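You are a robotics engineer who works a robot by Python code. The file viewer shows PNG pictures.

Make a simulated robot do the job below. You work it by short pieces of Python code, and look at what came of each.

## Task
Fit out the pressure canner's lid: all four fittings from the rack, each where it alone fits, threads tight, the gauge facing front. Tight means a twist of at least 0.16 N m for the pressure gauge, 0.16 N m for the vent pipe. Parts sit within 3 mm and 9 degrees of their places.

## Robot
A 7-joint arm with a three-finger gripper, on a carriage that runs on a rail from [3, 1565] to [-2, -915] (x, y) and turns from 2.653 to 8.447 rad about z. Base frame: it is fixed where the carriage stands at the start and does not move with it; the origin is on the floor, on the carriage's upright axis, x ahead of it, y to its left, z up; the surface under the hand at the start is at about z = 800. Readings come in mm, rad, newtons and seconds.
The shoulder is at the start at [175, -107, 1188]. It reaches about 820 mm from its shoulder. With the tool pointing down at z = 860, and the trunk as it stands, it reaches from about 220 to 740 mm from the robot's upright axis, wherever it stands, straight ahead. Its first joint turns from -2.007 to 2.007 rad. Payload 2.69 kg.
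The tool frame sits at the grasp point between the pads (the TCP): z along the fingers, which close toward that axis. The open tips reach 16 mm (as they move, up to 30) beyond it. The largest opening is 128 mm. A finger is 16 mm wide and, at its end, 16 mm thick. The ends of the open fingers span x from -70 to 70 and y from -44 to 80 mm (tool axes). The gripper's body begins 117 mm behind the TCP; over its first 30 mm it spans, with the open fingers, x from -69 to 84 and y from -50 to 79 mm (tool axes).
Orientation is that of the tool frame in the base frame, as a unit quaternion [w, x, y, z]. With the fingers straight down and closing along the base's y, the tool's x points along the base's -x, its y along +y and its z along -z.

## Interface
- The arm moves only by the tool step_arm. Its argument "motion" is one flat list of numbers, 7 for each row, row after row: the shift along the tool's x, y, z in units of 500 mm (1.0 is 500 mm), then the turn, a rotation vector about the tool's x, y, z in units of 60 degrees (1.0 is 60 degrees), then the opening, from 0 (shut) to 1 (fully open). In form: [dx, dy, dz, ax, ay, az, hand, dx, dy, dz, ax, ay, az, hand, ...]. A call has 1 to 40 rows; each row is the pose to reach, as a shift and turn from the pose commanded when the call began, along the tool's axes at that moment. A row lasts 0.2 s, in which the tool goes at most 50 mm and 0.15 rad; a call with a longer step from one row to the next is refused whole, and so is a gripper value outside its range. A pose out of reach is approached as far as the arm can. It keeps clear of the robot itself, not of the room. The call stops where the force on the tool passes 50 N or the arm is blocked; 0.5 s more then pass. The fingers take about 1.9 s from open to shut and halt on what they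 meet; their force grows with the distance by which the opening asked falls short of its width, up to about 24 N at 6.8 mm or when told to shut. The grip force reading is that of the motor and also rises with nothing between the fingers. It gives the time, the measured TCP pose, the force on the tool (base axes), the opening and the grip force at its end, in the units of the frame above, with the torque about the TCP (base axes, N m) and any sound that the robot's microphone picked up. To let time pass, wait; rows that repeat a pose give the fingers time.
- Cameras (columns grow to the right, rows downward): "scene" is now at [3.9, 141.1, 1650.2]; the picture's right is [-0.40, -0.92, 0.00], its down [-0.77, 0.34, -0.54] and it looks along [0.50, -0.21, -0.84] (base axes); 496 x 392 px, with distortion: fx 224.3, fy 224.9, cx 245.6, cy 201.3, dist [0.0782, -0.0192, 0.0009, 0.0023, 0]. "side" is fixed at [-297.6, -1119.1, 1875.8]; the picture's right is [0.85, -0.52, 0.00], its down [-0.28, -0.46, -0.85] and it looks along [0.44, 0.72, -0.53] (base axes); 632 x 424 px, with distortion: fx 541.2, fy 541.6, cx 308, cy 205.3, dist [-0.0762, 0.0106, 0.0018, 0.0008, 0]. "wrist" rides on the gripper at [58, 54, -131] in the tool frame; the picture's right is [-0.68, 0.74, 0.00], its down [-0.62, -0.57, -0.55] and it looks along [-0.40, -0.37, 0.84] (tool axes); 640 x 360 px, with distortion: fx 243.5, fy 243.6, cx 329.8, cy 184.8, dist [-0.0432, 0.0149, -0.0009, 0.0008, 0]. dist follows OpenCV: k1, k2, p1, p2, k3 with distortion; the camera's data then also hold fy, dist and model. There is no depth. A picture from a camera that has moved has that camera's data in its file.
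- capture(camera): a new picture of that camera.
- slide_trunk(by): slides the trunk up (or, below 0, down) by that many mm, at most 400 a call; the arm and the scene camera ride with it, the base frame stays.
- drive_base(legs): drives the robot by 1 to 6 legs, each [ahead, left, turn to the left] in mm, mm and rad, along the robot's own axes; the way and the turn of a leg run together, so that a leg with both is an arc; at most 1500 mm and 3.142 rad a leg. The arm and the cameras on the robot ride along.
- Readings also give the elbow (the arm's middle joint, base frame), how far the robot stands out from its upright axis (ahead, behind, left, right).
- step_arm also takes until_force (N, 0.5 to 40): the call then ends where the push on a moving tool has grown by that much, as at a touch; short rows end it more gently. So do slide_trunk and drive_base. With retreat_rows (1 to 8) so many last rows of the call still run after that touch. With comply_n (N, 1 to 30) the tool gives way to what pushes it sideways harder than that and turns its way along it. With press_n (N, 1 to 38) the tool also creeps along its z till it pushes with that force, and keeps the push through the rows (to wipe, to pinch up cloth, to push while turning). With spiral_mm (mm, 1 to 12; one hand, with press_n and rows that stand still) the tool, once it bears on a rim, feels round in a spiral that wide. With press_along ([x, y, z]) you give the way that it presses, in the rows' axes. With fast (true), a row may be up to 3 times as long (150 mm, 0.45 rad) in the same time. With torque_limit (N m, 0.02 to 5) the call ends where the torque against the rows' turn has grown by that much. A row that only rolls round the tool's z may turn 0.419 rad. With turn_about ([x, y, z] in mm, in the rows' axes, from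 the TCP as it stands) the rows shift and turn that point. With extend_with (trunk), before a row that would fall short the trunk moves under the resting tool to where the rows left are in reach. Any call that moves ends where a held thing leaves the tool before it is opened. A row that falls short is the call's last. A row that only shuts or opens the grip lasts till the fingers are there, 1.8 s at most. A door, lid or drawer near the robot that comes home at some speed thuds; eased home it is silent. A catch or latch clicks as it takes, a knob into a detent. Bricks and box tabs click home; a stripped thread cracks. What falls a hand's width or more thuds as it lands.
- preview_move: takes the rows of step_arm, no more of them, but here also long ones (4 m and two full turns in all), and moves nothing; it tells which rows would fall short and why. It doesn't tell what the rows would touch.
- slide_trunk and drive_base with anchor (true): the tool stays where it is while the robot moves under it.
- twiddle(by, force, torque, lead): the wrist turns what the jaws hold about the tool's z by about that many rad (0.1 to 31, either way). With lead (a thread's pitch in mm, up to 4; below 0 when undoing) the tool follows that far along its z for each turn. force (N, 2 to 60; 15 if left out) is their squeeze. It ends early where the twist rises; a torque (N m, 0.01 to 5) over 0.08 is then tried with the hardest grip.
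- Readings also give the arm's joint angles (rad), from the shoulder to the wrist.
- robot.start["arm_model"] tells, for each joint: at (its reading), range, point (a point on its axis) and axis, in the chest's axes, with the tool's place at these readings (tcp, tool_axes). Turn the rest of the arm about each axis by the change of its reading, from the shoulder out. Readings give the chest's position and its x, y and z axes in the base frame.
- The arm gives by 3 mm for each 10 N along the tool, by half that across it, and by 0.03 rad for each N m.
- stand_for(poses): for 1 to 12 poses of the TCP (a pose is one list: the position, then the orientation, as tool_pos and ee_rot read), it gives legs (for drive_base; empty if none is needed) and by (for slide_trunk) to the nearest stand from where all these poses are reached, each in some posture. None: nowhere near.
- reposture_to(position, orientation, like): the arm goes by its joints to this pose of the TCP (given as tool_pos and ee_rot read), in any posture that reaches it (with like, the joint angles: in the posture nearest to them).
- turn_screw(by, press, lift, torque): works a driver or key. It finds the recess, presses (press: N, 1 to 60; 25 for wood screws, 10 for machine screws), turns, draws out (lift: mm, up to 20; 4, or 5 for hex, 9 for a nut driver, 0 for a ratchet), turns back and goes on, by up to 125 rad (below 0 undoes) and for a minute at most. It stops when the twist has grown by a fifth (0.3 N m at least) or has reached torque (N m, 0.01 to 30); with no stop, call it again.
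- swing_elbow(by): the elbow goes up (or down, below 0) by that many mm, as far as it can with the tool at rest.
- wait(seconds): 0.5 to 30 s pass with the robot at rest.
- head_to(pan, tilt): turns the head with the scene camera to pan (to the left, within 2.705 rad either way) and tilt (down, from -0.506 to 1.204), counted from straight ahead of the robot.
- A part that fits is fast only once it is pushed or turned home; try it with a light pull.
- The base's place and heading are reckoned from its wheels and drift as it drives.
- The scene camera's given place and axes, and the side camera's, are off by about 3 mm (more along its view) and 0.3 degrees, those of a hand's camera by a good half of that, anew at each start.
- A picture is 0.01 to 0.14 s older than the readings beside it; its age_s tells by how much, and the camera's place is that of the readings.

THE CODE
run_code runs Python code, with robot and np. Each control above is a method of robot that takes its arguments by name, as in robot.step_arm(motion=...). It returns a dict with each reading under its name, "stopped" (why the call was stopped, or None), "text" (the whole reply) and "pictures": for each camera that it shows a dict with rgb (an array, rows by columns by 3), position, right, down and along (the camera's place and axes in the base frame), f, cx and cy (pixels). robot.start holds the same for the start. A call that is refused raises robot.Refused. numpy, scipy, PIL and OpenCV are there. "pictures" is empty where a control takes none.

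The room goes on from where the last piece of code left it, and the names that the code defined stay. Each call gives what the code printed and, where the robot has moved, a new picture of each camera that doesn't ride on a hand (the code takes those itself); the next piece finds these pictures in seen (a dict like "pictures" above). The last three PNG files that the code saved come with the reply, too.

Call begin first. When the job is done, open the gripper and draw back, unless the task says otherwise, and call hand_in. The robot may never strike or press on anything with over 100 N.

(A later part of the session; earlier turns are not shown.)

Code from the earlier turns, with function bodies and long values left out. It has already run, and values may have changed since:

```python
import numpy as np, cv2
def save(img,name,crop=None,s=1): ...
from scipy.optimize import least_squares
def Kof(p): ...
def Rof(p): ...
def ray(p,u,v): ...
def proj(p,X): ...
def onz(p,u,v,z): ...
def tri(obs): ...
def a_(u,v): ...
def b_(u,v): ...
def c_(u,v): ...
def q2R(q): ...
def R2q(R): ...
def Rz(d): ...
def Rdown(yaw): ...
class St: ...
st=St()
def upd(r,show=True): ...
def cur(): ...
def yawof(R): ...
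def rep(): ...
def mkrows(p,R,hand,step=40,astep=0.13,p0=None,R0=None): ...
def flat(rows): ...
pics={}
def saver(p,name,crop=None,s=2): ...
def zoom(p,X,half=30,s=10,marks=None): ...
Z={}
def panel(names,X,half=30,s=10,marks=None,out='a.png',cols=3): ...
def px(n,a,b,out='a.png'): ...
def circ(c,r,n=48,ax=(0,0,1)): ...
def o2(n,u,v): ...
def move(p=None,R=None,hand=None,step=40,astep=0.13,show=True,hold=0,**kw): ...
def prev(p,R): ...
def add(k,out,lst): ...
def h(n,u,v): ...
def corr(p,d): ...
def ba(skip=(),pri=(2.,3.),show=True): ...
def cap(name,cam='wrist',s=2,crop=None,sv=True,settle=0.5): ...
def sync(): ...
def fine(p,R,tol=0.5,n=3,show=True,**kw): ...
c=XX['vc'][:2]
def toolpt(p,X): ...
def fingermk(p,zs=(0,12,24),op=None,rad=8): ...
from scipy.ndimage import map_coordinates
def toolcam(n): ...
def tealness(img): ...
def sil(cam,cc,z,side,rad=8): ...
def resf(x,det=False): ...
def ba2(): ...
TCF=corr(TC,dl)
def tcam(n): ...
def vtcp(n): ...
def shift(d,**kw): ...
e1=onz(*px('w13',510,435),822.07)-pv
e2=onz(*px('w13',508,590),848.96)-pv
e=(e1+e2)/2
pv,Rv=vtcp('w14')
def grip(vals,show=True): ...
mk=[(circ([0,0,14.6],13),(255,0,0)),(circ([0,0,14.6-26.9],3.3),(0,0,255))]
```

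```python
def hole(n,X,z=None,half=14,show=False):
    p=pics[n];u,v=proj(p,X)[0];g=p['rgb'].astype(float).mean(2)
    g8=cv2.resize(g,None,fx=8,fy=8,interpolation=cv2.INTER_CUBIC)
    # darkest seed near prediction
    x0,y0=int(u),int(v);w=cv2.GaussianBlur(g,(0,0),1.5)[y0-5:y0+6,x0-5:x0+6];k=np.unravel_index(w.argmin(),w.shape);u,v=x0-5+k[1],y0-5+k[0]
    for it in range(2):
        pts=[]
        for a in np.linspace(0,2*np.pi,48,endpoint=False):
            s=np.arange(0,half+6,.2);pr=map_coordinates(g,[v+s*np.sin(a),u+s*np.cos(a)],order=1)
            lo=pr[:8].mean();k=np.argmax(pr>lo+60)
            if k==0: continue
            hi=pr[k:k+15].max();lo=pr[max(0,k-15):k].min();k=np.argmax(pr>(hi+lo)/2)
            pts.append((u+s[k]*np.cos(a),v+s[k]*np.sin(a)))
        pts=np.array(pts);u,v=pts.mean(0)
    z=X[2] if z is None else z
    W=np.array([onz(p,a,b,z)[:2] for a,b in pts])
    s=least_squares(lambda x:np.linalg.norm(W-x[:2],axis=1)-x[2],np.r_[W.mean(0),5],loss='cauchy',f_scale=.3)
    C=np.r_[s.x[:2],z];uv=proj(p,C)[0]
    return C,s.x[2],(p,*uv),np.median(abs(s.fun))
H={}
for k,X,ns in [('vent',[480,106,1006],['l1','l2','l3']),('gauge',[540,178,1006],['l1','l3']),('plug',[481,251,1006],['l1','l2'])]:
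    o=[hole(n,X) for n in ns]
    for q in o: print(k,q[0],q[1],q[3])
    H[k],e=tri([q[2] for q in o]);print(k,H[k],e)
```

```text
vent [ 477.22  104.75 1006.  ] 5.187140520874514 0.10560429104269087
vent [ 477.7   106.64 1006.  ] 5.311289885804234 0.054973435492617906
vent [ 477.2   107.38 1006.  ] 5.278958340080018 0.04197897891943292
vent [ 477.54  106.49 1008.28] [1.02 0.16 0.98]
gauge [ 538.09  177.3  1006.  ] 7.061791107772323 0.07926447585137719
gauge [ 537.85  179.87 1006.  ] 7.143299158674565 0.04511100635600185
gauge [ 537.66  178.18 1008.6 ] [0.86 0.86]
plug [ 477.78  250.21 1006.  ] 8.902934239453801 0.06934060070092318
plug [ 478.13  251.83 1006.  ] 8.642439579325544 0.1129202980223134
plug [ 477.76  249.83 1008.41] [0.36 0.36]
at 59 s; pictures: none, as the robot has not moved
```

```python
sync()
move([477.5,106.5,1090],Rdown(160))
fine([477.5,106.5,1082],Rdown(160),tol=1.5,n=1)
def over(name,X,half=50,r=None):
    p=cap(name,sv=False);pv,Rv=vtcp(name)
    C,rr,o,q=hole(name,np.array(X,float))
    ax=pv+Rv[:,2]*(X[2]-pv[2])/Rv[2,2]
    print('vtcp',pv,'tilt',np.round(Rv[:2,2]*1000),'hole',C,rr,q,'hole-tcp',C[:2]-pv[:2])
    panel([name],X,half=half,s=7,marks=[(circ(C,rr),(255,0,0)),(circ([*pv[:2],X[2]],rr),(0,255,0))])
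    return C-pv
e=over('l4',[477.5,106.5,1008.3])
```

```text
t 60.3 pos [ 478.8  105.3 1089.4] yaw 160.3 zax [    3.    -5. -1000.] F [-0.3, 0.1, -1.2] T [-0.02, -0.03, 0.01] op 25.7 gf 22.5 j [0.679, -1.285, 0.365, 1.663, -0.374, 1.312, -2.557]  
   err [ 1.3 -1.2 -0.6] [-5. -3.  5.]
t 62.0 pos [ 477.1  108.8 1080.9] yaw 160.4 zax [   -6.     1. -1000.] F [-0.3, -0.3, -0.6] T [-0.03, 0.02, 0.0] op 25.7 gf 22.9 j [0.681, -1.292, 0.379, 1.674, -0.358, 1.286, -2.546]  
   err [-0.4  2.3 -1.1] [1. 6. 7.]
vtcp [ 477.47  106.59 1080.65] tilt [-3.  1.] hole [ 478.47  105.98 1008.3 ] 5.304342105064629 0.05606980494520997 hole-tcp [ 1.01 -0.61]
at 63 s; pictures: scene, side, a.png
```

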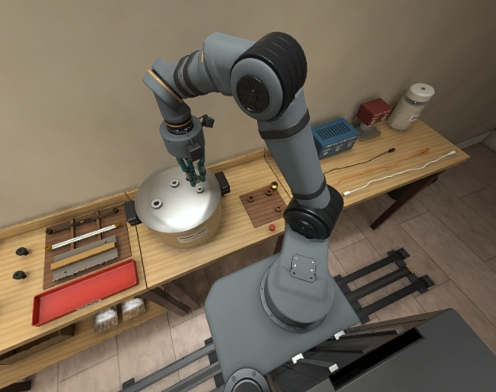

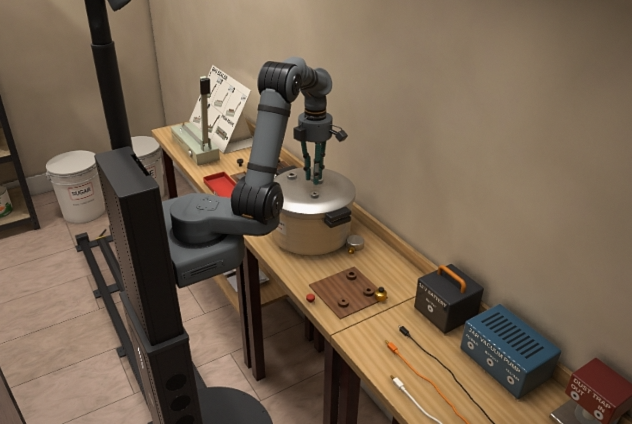

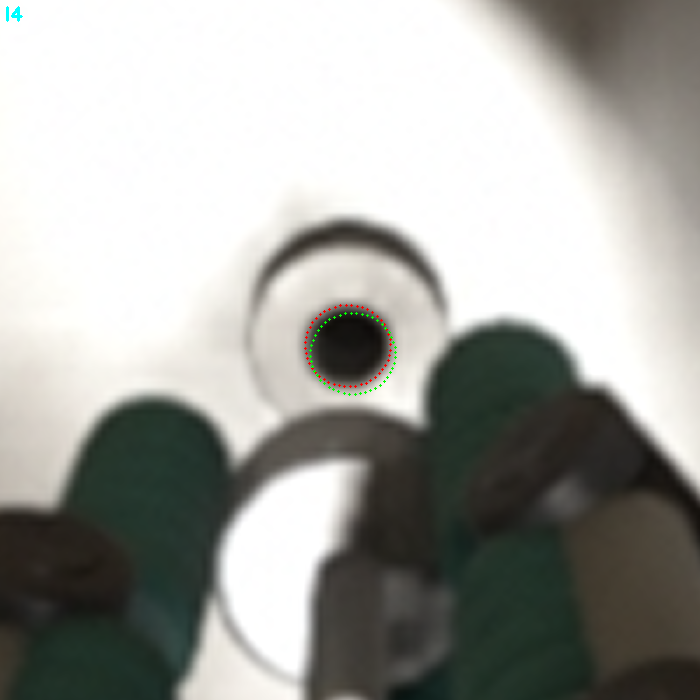

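```python
shift([e[0]+0.1,e[1],-28],step=7)
r=shift([0,0,-22],step=1.5,until_force=3)
p=cap('l5',sv=False);rep();print(vtcp('l5')[0])
panel(['l5'],[478,106,1010],half=50,s=7)
```

```text
t 64.0 pos [ 479.7  107.9 1054.3] yaw 160.2 zax [   -4.    -1. -1000.] F [-0.4, -0.3, -0.8] T [-0.04, 0.03, -0.02] op 25.7 gf 22.9 j [0.703, -1.312, 0.429, 1.717, -0.319, 1.173, -2.51]  
   err [1.09 2.01 0.3 ] [-1.  4.  3.]
t 66.5 pos [ 478.2  108.4 1042.8] yaw 160.2 zax [   -4.    -1. -1000.] F [-0.8, -0.2, -0.4] T [-0.03, 0.04, -0.02] op 25.7 gf 22.3 j [0.712, -1.323, 0.452, 1.737, -0.304, 1.122, -2.492] STOP stopped in row 10: the force on the tool changed by as much as was asked; the commanded pose now lies on the row's line, as far along as the tool got
t 67.0 pos [ 478.2  108.4 1042.8] yaw 160.2 zax [   -4.    -1. -1000.] F [-0.2, -0.7, 0.0] T [-0.01, 0.0, 0.02] op 25.7 gf 22.7 j [0.712, -1.323, 0.452, 1.737, -0.304, 1.122, -2.492]  
[ 479.35  108.39 1042.71]
at 67 s; pictures: scene, side, a.png
```

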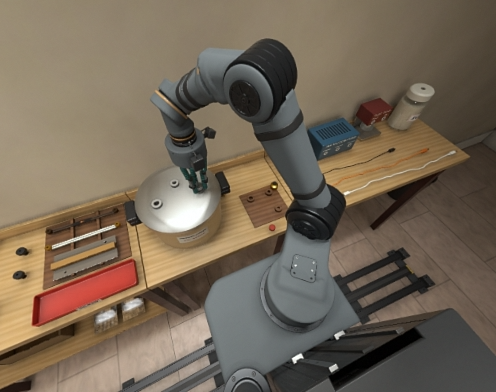

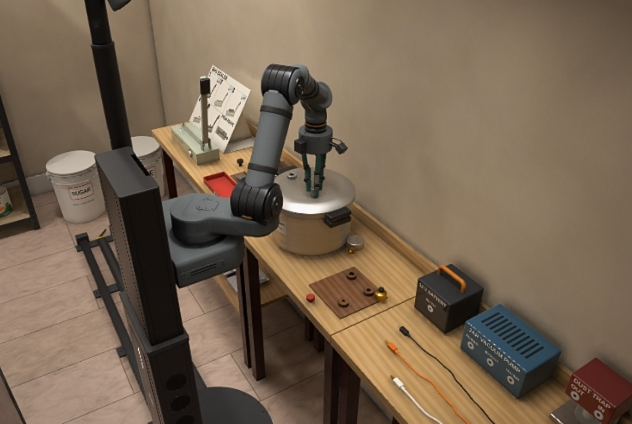

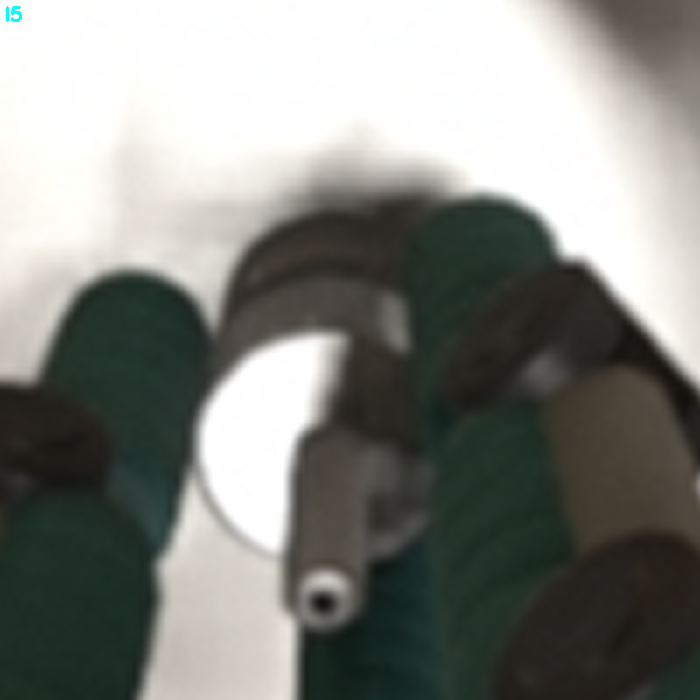

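```python
pv,Rv=vtcp('l5')
mk=[(circ([*pv[:2],1008.3],12.4),(255,0,0)),(circ([*pv[:2],999],12.4),(0,255,0)),(circ([*pv[:2],pv[2]-26.6],13),(0,255,255))]
panel(['l5'],[478,106,1005],half=30,s=12,marks=mk)
C=hole('l4',np.array([477.5,106.5,1008.3]))[0]
mk=[(circ([*C[:2],1008.3],12.4),(255,0,0)),(circ([*C[:2],999],12.4),(0,255,0))]
panel(['l4'],[478,106,1005],half=30,s=12,marks=mk,out='b.png')
for n in ['l4','l5']:
    for k in ['gauge','plug']:
        try: print(n,k,hole(n,H[k])[0])
        except Exception as ex: print(n,k,'x')
save(pics['l5']['rgb'],'c.png',None,2)
```

```text
l4 gauge [ 538.19  176.89 1008.6 ]
l4 plug [ 524.84  247.97 1008.41]
l5 gauge [ 538.78  180.29 1008.6 ]
l5 plug [ 478.28  253.05 1008.41]
at 67 s; pictures: a.png, b.png, c.png
```

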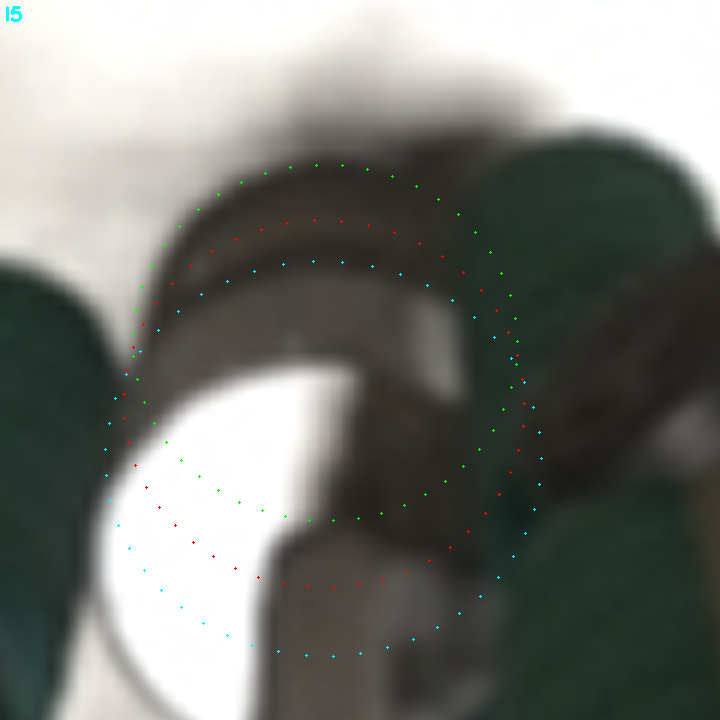

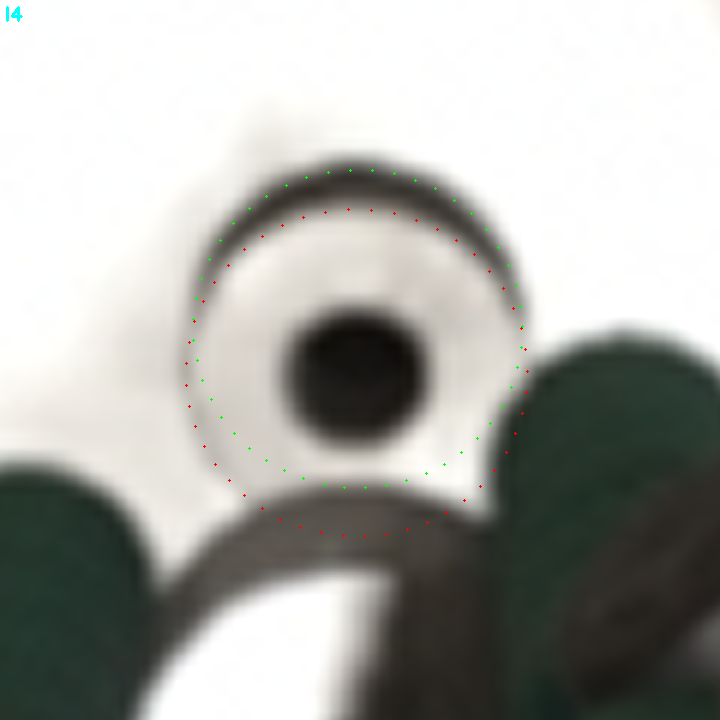

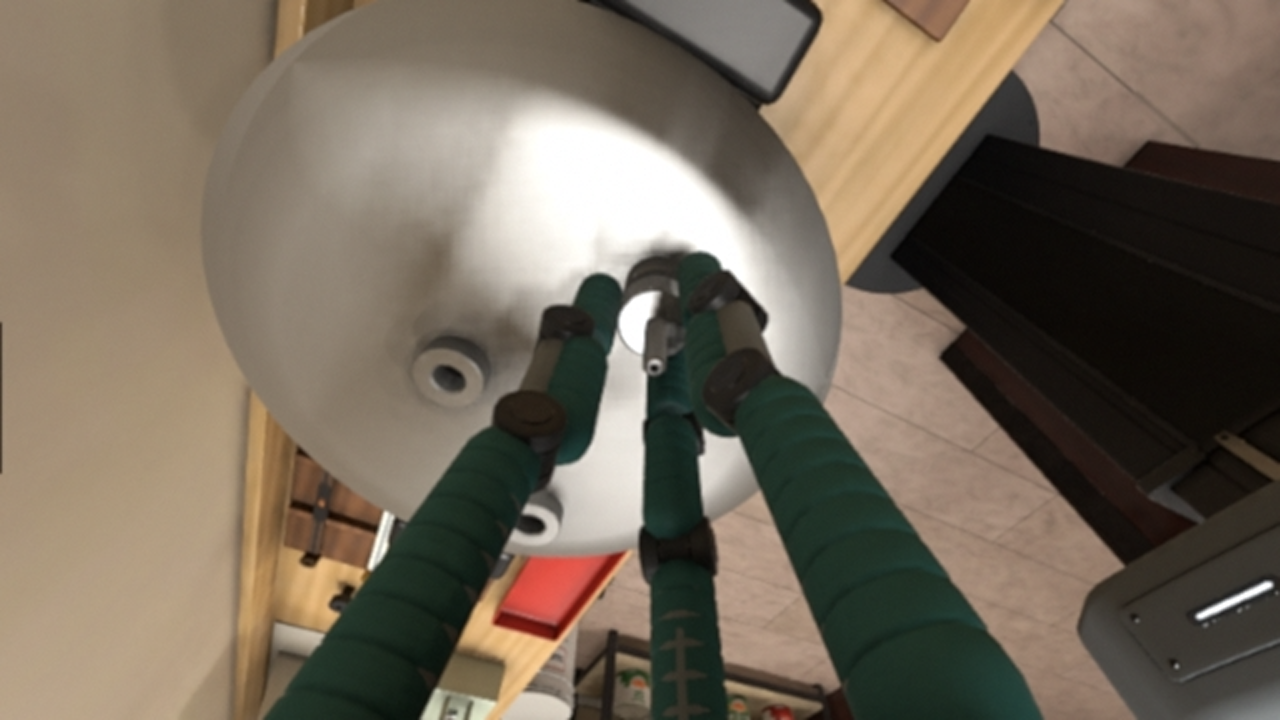

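```python
r=upd(robot.step_arm(motion=[0,0,0,0,0,0,st.hand]*5,press_n=8,spiral_mm=2.5));sync()
print(r['text'])
p=cap('l6',sv=False);rep();pv,Rv=vtcp('l6');print(pv,hole('l6',H['gauge'])[0])
mk=[(circ([*pv[:2],1008.3],12.4),(255,0,0)),(circ([*pv[:2],999],12.4),(0,255,0)),(circ([*pv[:2],pv[2]-26.6],13),(0,255,255))]
panel(['l6'],[478,106,1012],half=40,s=10,marks=mk)
```

```text
t 73.4 pos [ 477.9  106.4 1038.8] yaw 160.4 zax [    6.    13. -1000.] F [-1.2, 2.3, -1.3] T [0.03, -0.03, -0.01] op 25.7 gf 23.0 j [0.724, -1.33, 0.445, 1.763, -0.281, 1.077, -2.491] STOP stopped in row 5: it sank and bears again, or is held from two sides; the commanded pose is now the measured one
clock: 73.4
tool_pos: [477.9, 106.4, 1038.8]
ee_rot: [-0.007, 0.985, -0.17, 0.002]
ft_force: [-1.2, 2.3, -1.3]
mean force: [0.2, -2.14, 6.91]
wrist_torque: [0.03, -0.03, -0.01]
opening: 25.7
gripper_force: 23.0
joint angles: [0.724, -1.33, 0.445, 1.763, -0.281, 1.077, -2.491]
elbow: [308.3, -16.2, 1430.1]
joints allow a turn about the tool's z of: [5.411, -0.524]
the tool went since the first touch: [-0.1, -0.4, -0.2]
trunk travel left (down, up): [-802.0, 188.0]
robot x, y, heading: [0.1, 2.1, -0.003]
stands out: [541.0, 218.0, 1776.0, 1125.0]
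chest position: [0.1, 0.6, 1185.0]
chest axes: [[1.0, -0.0003, 0.0002], [0.0003, 1.0, -0.0004], [-0.0002, 0.0004, 1.0]]
head pan, tilt: [-0.41, 1.0]
stopped in row 5: it sank and bears again, or is held from two sides; the commanded pose is now the measured one
t 73.9 pos [ 477.9  106.4 1038.8] yaw 160.4 zax [    6.    13. -1000.] F [-1.5, 2.6, -0.6] T [0.01, 0.01, 0.0] op 25.7 gf 22.8 j [0.726, -1.33, 0.445, 1.765, -0.279, 1.075, -2.491]  
[ 478.95  105.8  1037.37] [ 538.57  176.76 1008.6 ]
at 74 s; pictures: scene, side, a.png
```

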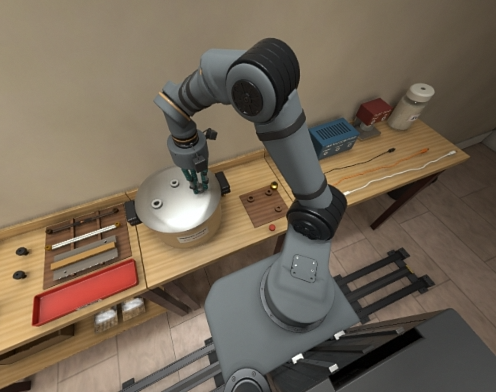

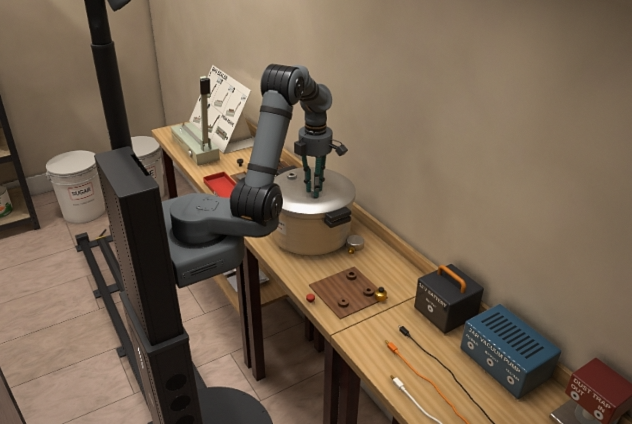

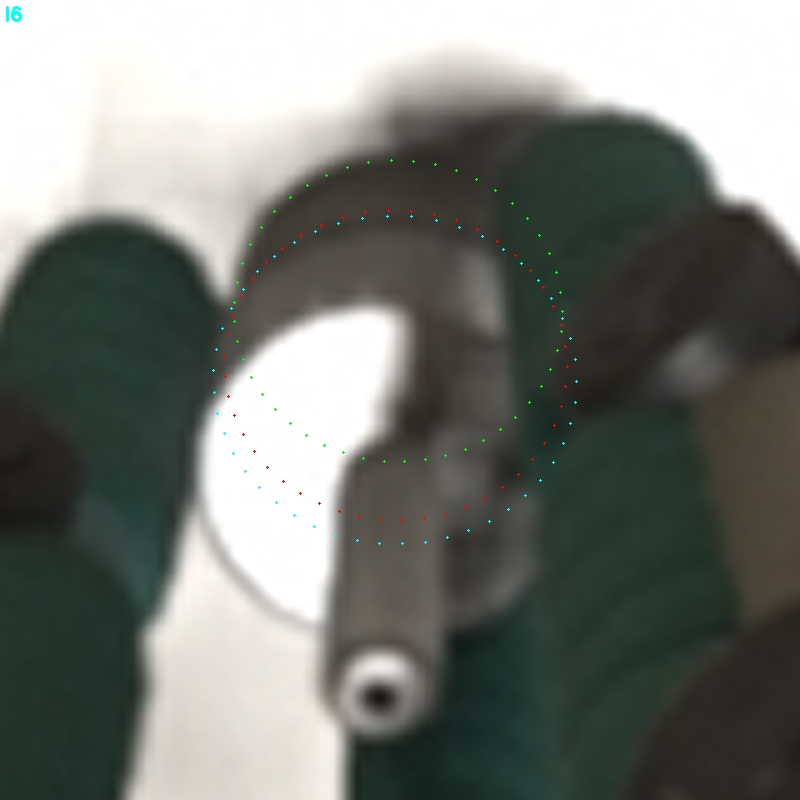

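```python
p0,R0=cur();Rt=Rdown(yawof(R0));tip=p0+R0[:,2]*33
move(tip-Rt[:,2]*33,Rt)
def roll(ang,step=0.1,**kw):
    n=int(np.ceil(abs(ang)/step-1e-6))
    rows=[[0,0,0,0,0,ang*k/n/(np.pi/3),st.hand] for k in range(1,n+1)]
    r=upd(robot.step_arm(motion=flat(rows),**kw));sync()
    ex=[l for l in r['text'].split('\n') if any(w in l for w in ('sound','heard','mean','allow','short','torque ','twist'))];print('   ',ex)
    return r
r=roll(1.5,press_n=4,torque_limit=0.1)
if not r['stopped']: r=roll(1.5,press_n=4,torque_limit=0.1)
p=cap('l7',sv=False);rep();pv,Rv=vtcp('l7');print(pv,hole('l7',H['gauge'])[0])
save(p['rgb'],'a.png',(200,60,460,260),4)
```

```text
t 74.4 pos [ 478.1  106.7 1038.8] yaw 160.4 zax [    0.     2. -1000.] F [-1.0, 1.4, -0.9] T [0.15, -0.06, 0.03] op 25.7 gf 22.6 j [0.714, -1.321, 0.45, 1.756, -0.293, 1.094, -2.489]  
   err [-0.01 -0.13 -0.  ] [ 2. -0. -0.]
t 77.8 pos [ 477.9  106.8 1038.4] yaw 74.5 zax [    2.     4. -1000.] F [-0.8, 3.3, 2.4] T [0.05, 0.0, 0.03] op 25.7 gf 22.5 j [0.689, -1.295, 0.44, 1.777, -0.29, 1.08, -0.986]  
    ["joints allow a turn about the tool's z of: [4.014, -1.92]"]
t 81.2 pos [ 477.3  107.1 1037.8] yaw -11.6 zax [    4.     2. -1000.] F [-0.4, 2.8, 2.1] T [-0.01, 0.04, 0.01] op 25.7 gf 22.8 j [0.658, -1.26, 0.426, 1.801, -0.284, 1.066, 0.515]  
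    ["joints allow a turn about the tool's z of: [2.443, -3.491]"]
t 81.7 pos [ 477.3  107.  1037.8] yaw -11.7 zax [    4.     2. -1000.] F [-2.3, 3.3, 2.3] T [0.02, 0.02, 0.0] op 25.7 gf 23.2 j [0.658, -1.26, 0.426, 1.803, -0.284, 1.065, 0.517]  
[ 477.88  106.41 1037.08] [ 537.3   178.12 1008.6 ]
at 82 s; pictures: scene, side, a.png
```

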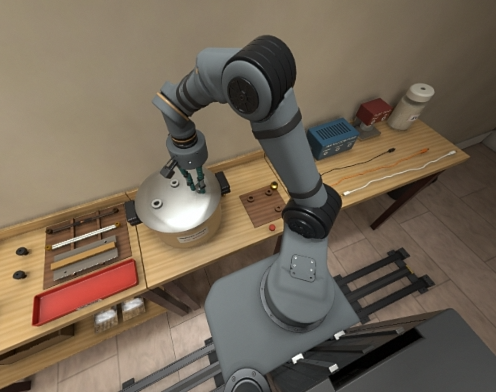

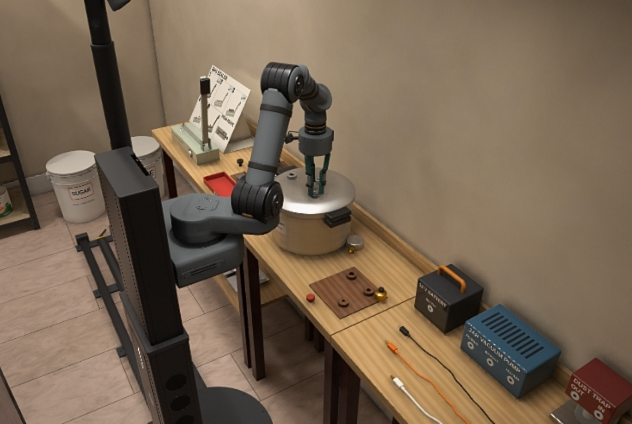

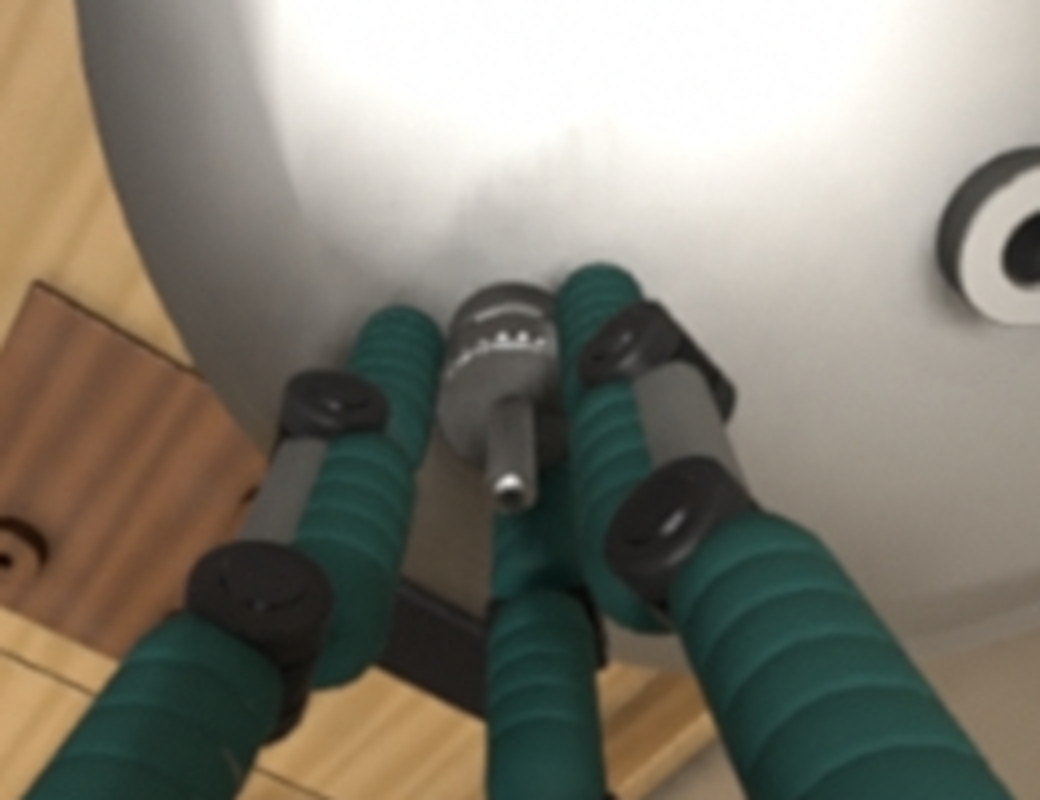

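```python
r=roll(1.1,step=0.08,press_n=4,torque_limit=0.1)
if not r['stopped']: r=roll(1.1,step=0.08,press_n=4,torque_limit=0.1)
upd(robot.wait(seconds=0.5))
```

```text
t 84.8 pos [ 477.4  107.  1037.5] yaw -74.3 zax [    3.     0. -1000.] F [-0.9, 3.1, 4.6] T [0.0, 0.06, 0.01] op 25.7 gf 22.7 j [0.627, -1.225, 0.414, 1.824, -0.283, 1.054, 1.611]  
    ["joints allow a turn about the tool's z of: [1.396, -4.538]"]
t 88.0 pos [ 477.4  106.9 1037.3] yaw -137.5 zax [    1.     3. -1000.] F [-1.3, 2.9, 4.4] T [0.02, 0.04, 0.0] op 25.7 gf 22.5 j [0.588, -1.182, 0.396, 1.854, -0.279, 1.04, 2.716]  
    ["joints allow a turn about the tool's z of: [0.349, -5.585]"]
t 88.5 pos [ 477.4  106.9 1037.3] yaw -137.5 zax [    2.     1. -1000.] F [0.0, 2.2, 2.6] T [0.0, 0.03, -0.01] op 25.7 gf 22.0 j [0.588, -1.182, 0.396, 1.854, -0.279, 1.04, 2.716]
at 88 s; pictures: scene, side
```

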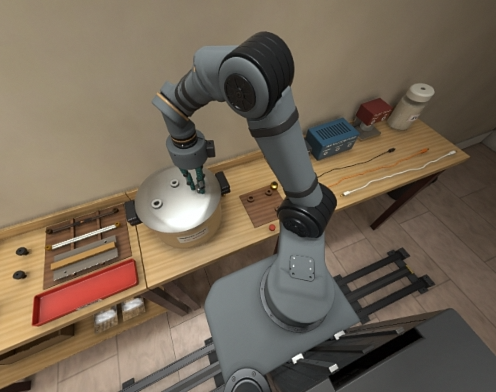

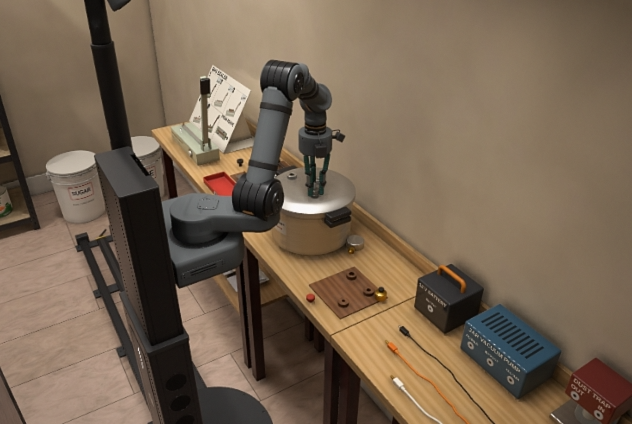

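```python
sync()
shift([0,0,1.5],step=0.5);upd(robot.wait(seconds=0.6));print(st.r['mean force'])
shift([0,0,1.0],step=0.5);upd(robot.wait(seconds=0.6));print(st.r['mean force'])
```

```text
t 89.3 pos [ 477.4  106.9 1037.3] yaw -137.5 zax [    1.     3. -1000.] F [-1.1, 2.7, -0.1] T [0.05, -0.01, -0.01] op 25.7 gf 23.1 j [0.588, -1.182, 0.396, 1.854, -0.279, 1.04, 2.716]  
   err [ 0.   0.  -1.5] [2. 1. 0.]
t 89.9 pos [ 477.4  106.9 1037.3] yaw -137.5 zax [    1.     3. -1000.] F [-1.4, 3.5, -1.0] T [0.01, 0.02, 0.03] op 25.7 gf 22.5 j [0.588, -1.182, 0.396, 1.854, -0.279, 1.04, 2.716]  
[-1.01, 2.74, -0.08]
t 90.6 pos [ 477.4  106.9 1037.3] yaw -137.5 zax [    1.     3. -1000.] F [-1.7, 2.7, -1.5] T [0.04, 0.02, -0.02] op 25.7 gf 22.4 j [0.588, -1.182, 0.396, 1.855, -0.279, 1.04, 2.716]  
   err [ 0.   0.  -2.5] [2. 1. 0.]
t 91.2 pos [ 477.5  106.9 1037.3] yaw -137.5 zax [    1.     3. -1000.] F [-1.6, 3.6, -2.0] T [0.04, -0.01, 0.0] op 25.7 gf 22.9 j [0.588, -1.182, 0.396, 1.854, -0.279, 1.04, 2.716]  
[-1.13, 2.93, -2.6]
at 91 s; pictures: scene, side
```

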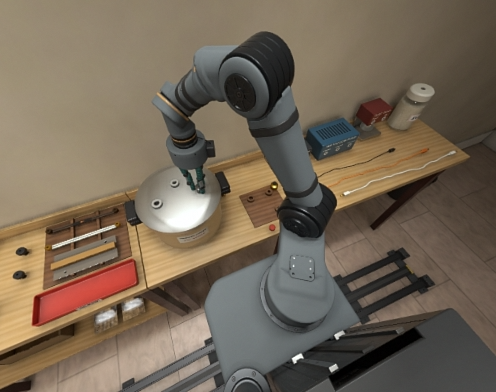

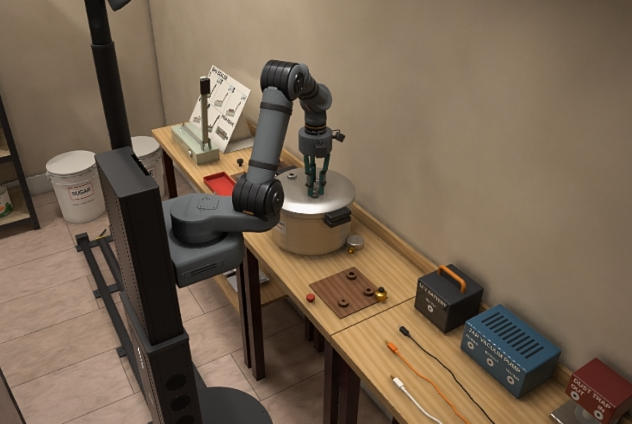

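```python
shift([0,0,-1.5],step=0.5)
def rewind(ang,op=0.31,closeto=0.0):
    c0=st.cmd
    grip([op,op],False)
    n=int(np.ceil(abs(ang)/0.3))
    rows=[[0,0,0,0,0,-ang*k/n/(np.pi/3),op] for k in range(1,n+1)]
    r=upd(robot.step_arm(motion=flat(rows)))
    st.cmd=(c0[0],c0[1]@Rz(-np.degrees(ang))) if not r['stopped'] else cur()
    return r
rewind(5.0)
p=cap('l8',sv=False);rep();pv,Rv=vtcp('l8');print(pv)
mk=[(circ([0,0,14.6],13),(255,0,0)),(circ([0,0,14.6-26.9],3.3),(0,0,255))]
panel([tcam('l8')],[0,0,10],half=45,s=8,out='a.png',marks=mk)
```

```text
t 92.1 pos [ 477.5  106.9 1037.3] yaw -137.5 zax [    1.     3. -1000.] F [-0.8, 2.4, 0.2] T [0.01, -0.02, 0.01] op 25.7 gf 23.0 j [0.588, -1.182, 0.396, 1.854, -0.279, 1.04, 2.714]  
   err [ 0.1  0.  -1. ] [2. 1. 0.]
t 97.3 pos [ 478.9  106.8 1036. ] yaw 148.9 zax [    0.    -0. -1000.] F [0.1, 0.9, -0.1] T [0.01, 0.04, 0.01] op 39.5 gf 0.0 j [0.614, -1.208, 0.407, 1.836, -0.278, 1.049, -2.29]  
t 97.8 pos [ 478.9  106.9 1036.1] yaw 148.7 zax [   -1.     2. -1000.] F [-0.2, 0.7, 0.0] T [-0.03, -0.05, -0.03] op 39.5 gf 0.0 j [0.614, -1.208, 0.407, 1.836, -0.279, 1.049, -2.285]  
[ 478.    105.33 1036.76]
at 98 s; pictures: scene, side, a.png
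```

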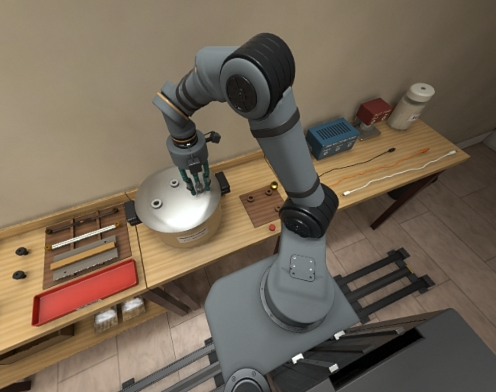

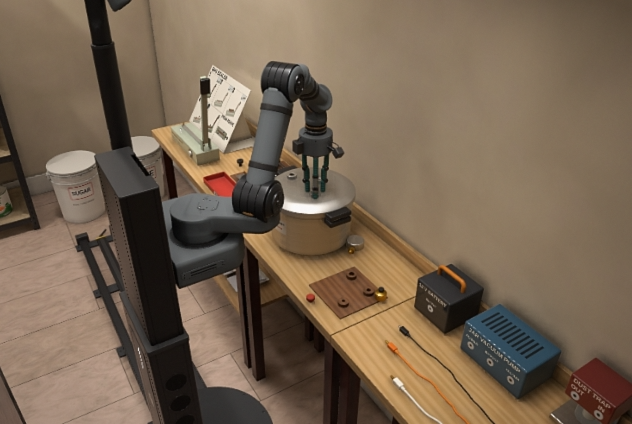

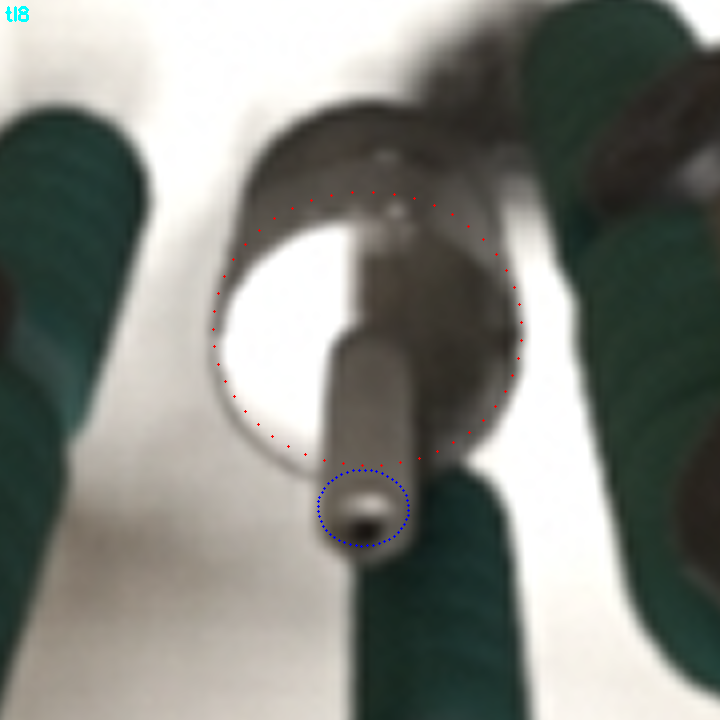

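```python
shift([0,0,1.0])
grip([0.26,0.22,0.18,0.1,0.0,0.0])
for i in range(4):
    r=roll(1.2,step=0.08,press_n=3,torque_limit=0.1)
    if r['stopped']: break
upd(robot.wait(seconds=0.5));print(st.r['text'])
```

```text
t 98.3 pos [ 480.6  105.4 1037.4] yaw 148.7 zax [    1.     4. -1000.] F [1.2, -0.2, -0.5] T [0.03, 0.0, 0.01] op 39.5 gf 0.0 j [0.614, -1.204, 0.407, 1.831, -0.281, 1.056, -2.288]  
   err [ 3.2 -1.5 -1.9] [ 3.  1. -4.]
t 100.5 pos [ 478.5  108.4 1036.2] yaw 149.1 zax [   -2.    -1. -1000.] F [-1.5, 3.1, -0.5] T [-0.02, 0.03, 0.02] op 25.4 gf 24.4 j [0.609, -1.204, 0.407, 1.831, -0.284, 1.061, -2.293]  
t 103.9 pos [ 478.1  108.5 1035.9] yaw 80.3 zax [   -3.     3. -1000.] F [-0.8, 2.7, 2.9] T [-0.04, 0.04, 0.03] op 25.4 gf 24.0 j [0.571, -1.157, 0.389, 1.866, -0.274, 1.037, -1.094]  
    ["joints allow a turn about the tool's z of: [4.014, -1.92]"]
t 107.2 pos [ 478.5  107.1 1036.6] yaw 11.7 zax [   -4.     4. -1000.] F [-0.8, 3.1, 1.7] T [-0.02, -0.04, 0.04] op 25.4 gf 23.3 j [0.515, -1.089, 0.368, 1.901, -0.265, 1.021, 0.093]  
    ["joints allow a turn about the tool's z of: [2.967, -2.967]"]
t 110.6 pos [ 478.7  107.1 1036.3] yaw -57.2 zax [   -3.     4. -1000.] F [-3.5, 3.5, 3.8] T [0.03, -0.03, 0.01] op 25.4 gf 23.9 j [0.443, -1.0, 0.34, 1.95, -0.258, 0.997, 1.281]  
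    ["joints allow a turn about the tool's z of: [1.745, -4.189]"]
t 114.3 pos [ 478.7  107.1 1036.1] yaw -110.8 zax [   -3.     1. -1000.] F [0.3, 1.5, -0.3] T [0.0, -0.02, -0.04] op 25.4 gf 23.7 j [0.367, -0.908, 0.311, 1.997, -0.257, 0.976, 2.21] STOP stopped in row 13: the torque grew by the amount asked; the commanded pose is now the measured one
    ["joints allow a turn about the tool's z of: [0.873, -5.236]", 'stopped in row 13: the torque grew by the amount asked; the commanded pose is now the measured one']
t 114.8 pos [ 478.7  107.1 1036.1] yaw -110.2 zax [   -4.    -1. -1000.] F [-1.8, 1.8, -0.4] T [0.01, -0.02, 0.01] op 25.4 gf 23.7 j [0.368, -0.906, 0.312, 1.995, -0.257, 0.976, 2.203]  
clock: 114.8
tool_pos: [478.7, 107.1, 1036.1]
ee_rot: [-0.001, 0.82, 0.572, -0.002]
ft_force: [-1.8, 1.8, -0.4]
mean force: [-1.97, 1.67, 0.23]
wrist_torque: [0.01, -0.02, 0.01]
opening: 25.4
gripper_force: 23.7
joint angles: [0.368, -0.906, 0.312, 1.995, -0.257, 0.976, 2.203]
elbow: [311.2, 4.6, 1444.5]
trunk travel left (down, up): [-801.0, 189.0]
robot x, y, heading: [0.1, 2.3, -0.003]
stands out: [575.0, 218.0, 1776.0, 1125.0]
chest position: [-0.3, 1.0, 1183.7]
chest axes: [[1.0, 0.0, 0.0003], [0.0, 1.0, -0.0002], [-0.0003, 0.0002, 1.0]]
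head pan, tilt: [-0.41, 1.0]
at 115 s; pictures: scene, side
```

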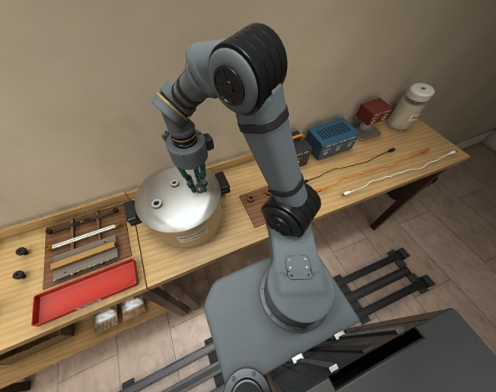

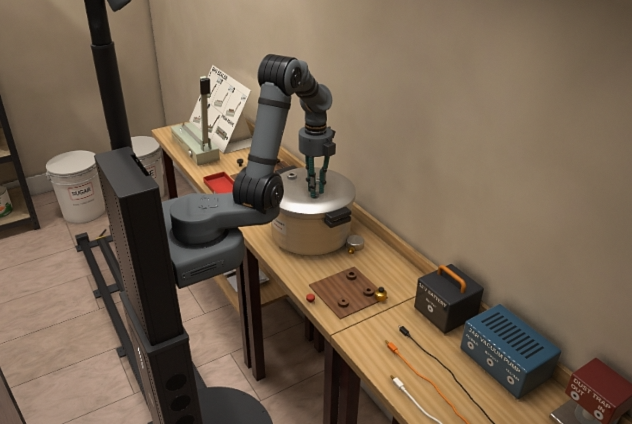

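```python
def tq(n=3):
    T=[]
    for i in range(n):
        r=upd(robot.wait(seconds=0.5),False);T.append(r['wrist_torque'][2])
    return np.mean(T),T
def snd(r): return [l for l in r['text'].split('\n') if any(w in l.lower() for w in ('sound','heard','crack','click','thud'))]
def tighten(target,step=0.02,nmax=20):
    for i in range(nmax):
        r=move(st.cmd[0],st.cmd[1]@Rz(np.degrees(step)),show=False)
        t,T=tq(2);print(i,'yaw %.1f cmd %.1f'%(yawof(cur()[1]),yawof(st.cmd[1])),'j7',st.r['joint angles'][6],'T %.3f'%t,T,st.r['mean force'],snd(r))
        if t>=target or r['stopped']: break
sync()
tighten(0.22,0.02,10)
```

```text
0 yaw -111.2 cmd -111.3 j7 2.22 T 0.045 [0.05, 0.04] [-0.16, 0.48, -0.34] []
1 yaw -112.4 cmd -112.5 j7 2.241 T 0.045 [0.06, 0.03] [0.07, -0.22, 0.08] []
2 yaw -113.5 cmd -113.6 j7 2.258 T 0.065 [0.09, 0.04] [-0.28, -0.09, 0.04] []
3 yaw -115.0 cmd -114.8 j7 2.283 T 0.070 [0.06, 0.08] [0.01, 0.21, 0.02] []
4 yaw -115.9 cmd -115.9 j7 2.297 T 0.060 [0.06, 0.06] [-2.59, 0.81, 0.14] []
5 yaw -117.1 cmd -117.1 j7 2.318 T 0.050 [0.04, 0.06] [-0.61, 0.24, 2.65] []
6 yaw -118.4 cmd -118.2 j7 2.339 T 0.045 [0.06, 0.03] [-0.19, -0.07, -0.08] []
7 yaw -119.3 cmd -119.4 j7 2.358 T 0.040 [0.05, 0.03] [0.19, -0.2, -0.05] []
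8 yaw -120.7 cmd -120.5 j7 2.379 T 0.020 [0.02, 0.02] [-0.34, 0.25, 0.41] []
9 yaw -121.7 cmd -121.7 j7 2.398 T 0.045 [0.05, 0.04] [0.02, -0.29, -0.29] []
at 130 s; pictures: scene, side
```

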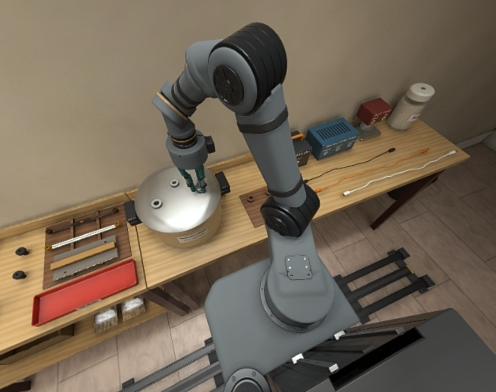

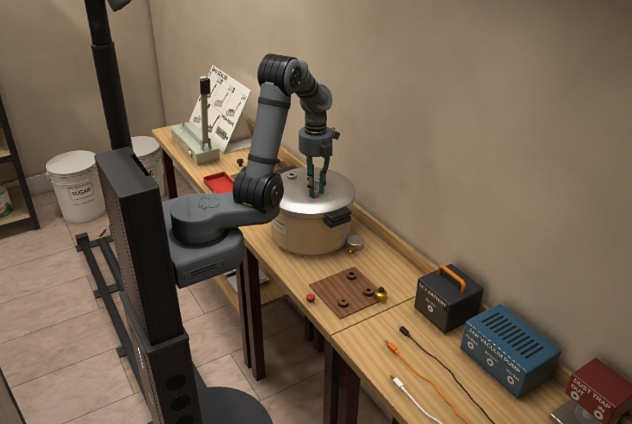

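```python
cap('l9',sv=False)
r=roll(0.4,step=0.04,torque_limit=0.17)
print(tq(3))
cap('l10',sv=False)
panel([tcam('l9'),tcam('l10')],[0,0,15],half=35,s=10,out='a.png')
```

```text
t 133.1 pos [ 478.7  107.  1036.1] yaw -144.5 zax [   -1.    -3. -1000.] F [0.5, 0.3, 0.0] T [0.0, -0.01, 0.08] op 25.4 gf 24.0 j [0.311, -0.834, 0.291, 2.028, -0.255, 0.96, 2.789]  
    ["joints allow a turn about the tool's z of: [0.175, -5.76]"]
(np.float64(0.02), [0.02, 0.01, 0.03])
at 135 s; pictures: scene, side, a.png
```

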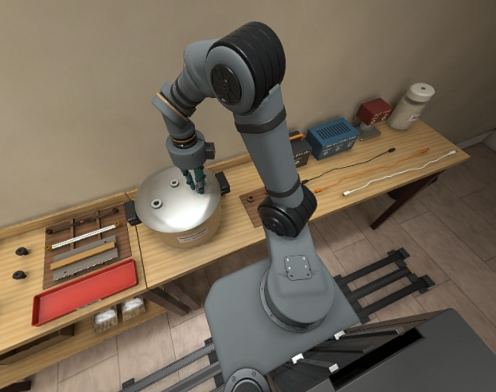

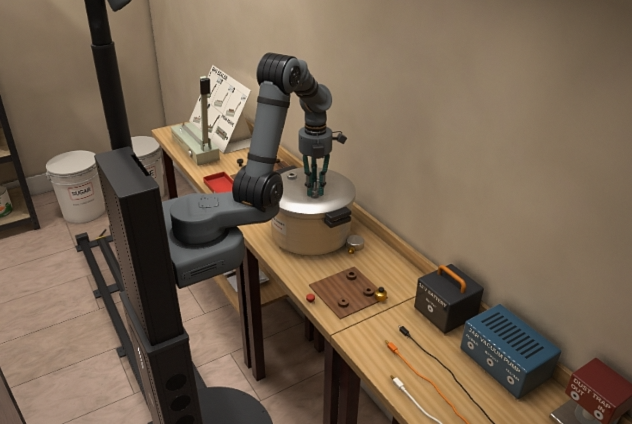

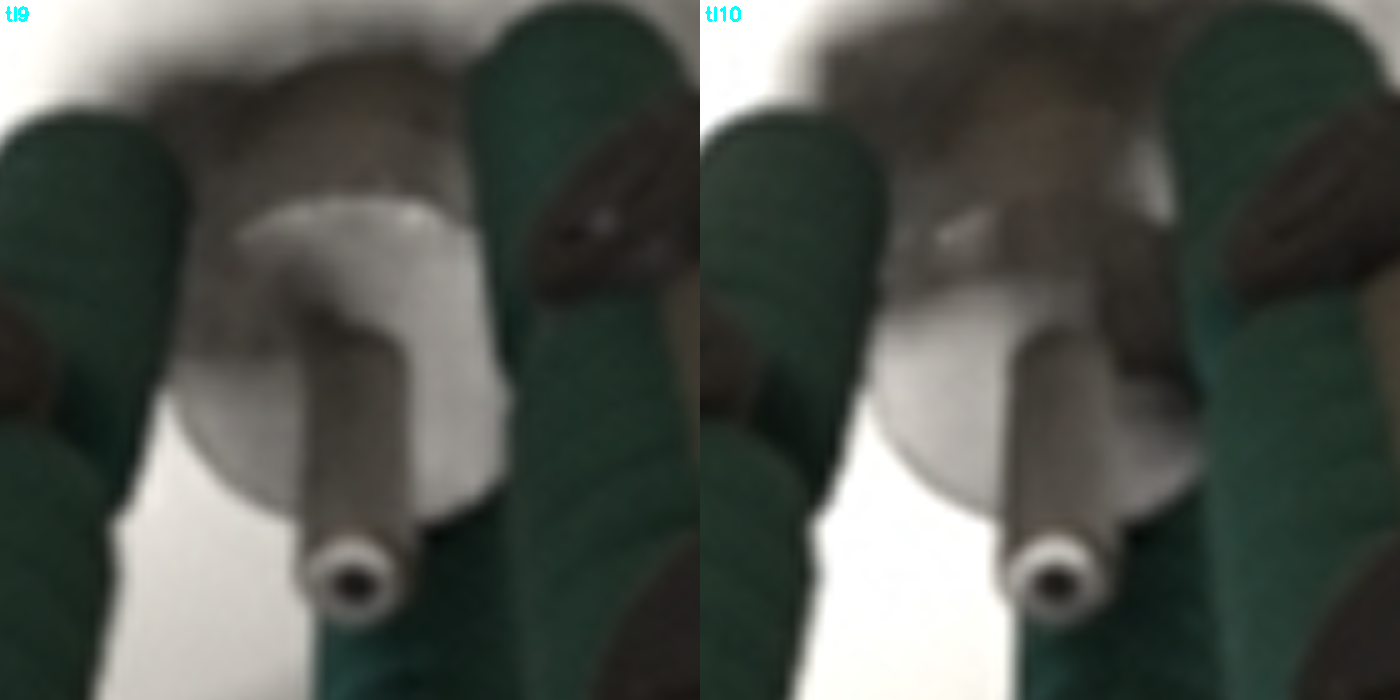

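```python
KN=set(robot.start.keys())|{'mean force',"joints allow a turn about the tool's z of"}
def upd(r,show=True):
    st.r=r
    ex={k:v for k,v in r.items() if k not in KN}
    if ex: print('   EXTRA',ex)
    if show: rep()
    return r
rewind(4.8)
p=cap('l11',sv=False)
mk=[(circ([0,0,14.6],13),(255,0,0)),(circ([0,0,14.6-26.9],3.3),(0,0,255))]
panel([tcam('l8'),tcam('l11')],[0,0,15],half=40,s=8,out='a.png',marks=mk)
grip([0.26,0.22,0.18,0.1,0.0,0.0])
for i in range(4):
    r=roll(0.8,step=0.06,press_n=3,torque_limit=0.15)
    if r['stopped']: break
print(tq(2))
```

```text
t 139.5 pos [ 479.  107. 1036.] yaw 130.5 zax [   -8.    -3. -1000.] F [-0.2, 0.0, -0.5] T [0.0, 0.0, -0.03] op 39.6 gf 0.0 j [0.503, -1.077, 0.368, 1.904, -0.272, 1.021, -1.977]  
t 142.3 pos [ 479.   106.3 1035. ] yaw 130.1 zax [   -7.     3. -1000.] F [-2.6, 1.7, -0.6] T [0.01, 0.08, 0.01] op 25.5 gf 22.8 j [0.504, -1.075, 0.368, 1.906, -0.264, 1.019, -1.979]  
   EXTRA {'stopped in row 2': 'the torque grew by the amount asked; the commanded pose is now the measured one'}
t 143.2 pos [ 478.8  106.4 1035. ] yaw 129.6 zax [   -6.     1. -1000.] F [-0.7, 1.1, 0.9] T [-0.01, 0.06, 0.01] op 25.2 gf 22.3 j [0.503, -1.075, 0.365, 1.909, -0.267, 1.018, -1.963] STOP stopped in row 2: the torque grew by the amount asked; the commanded pose is now the measured one
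    ["joints allow a turn about the tool's z of: [5.061, -1.047]", 'stopped in row 2: the torque grew by the amount asked; the commanded pose is now the measured one']
(np.float64(0.025), [0.01, 0.04])
at 144 s; pictures: scene, side, a.png
```

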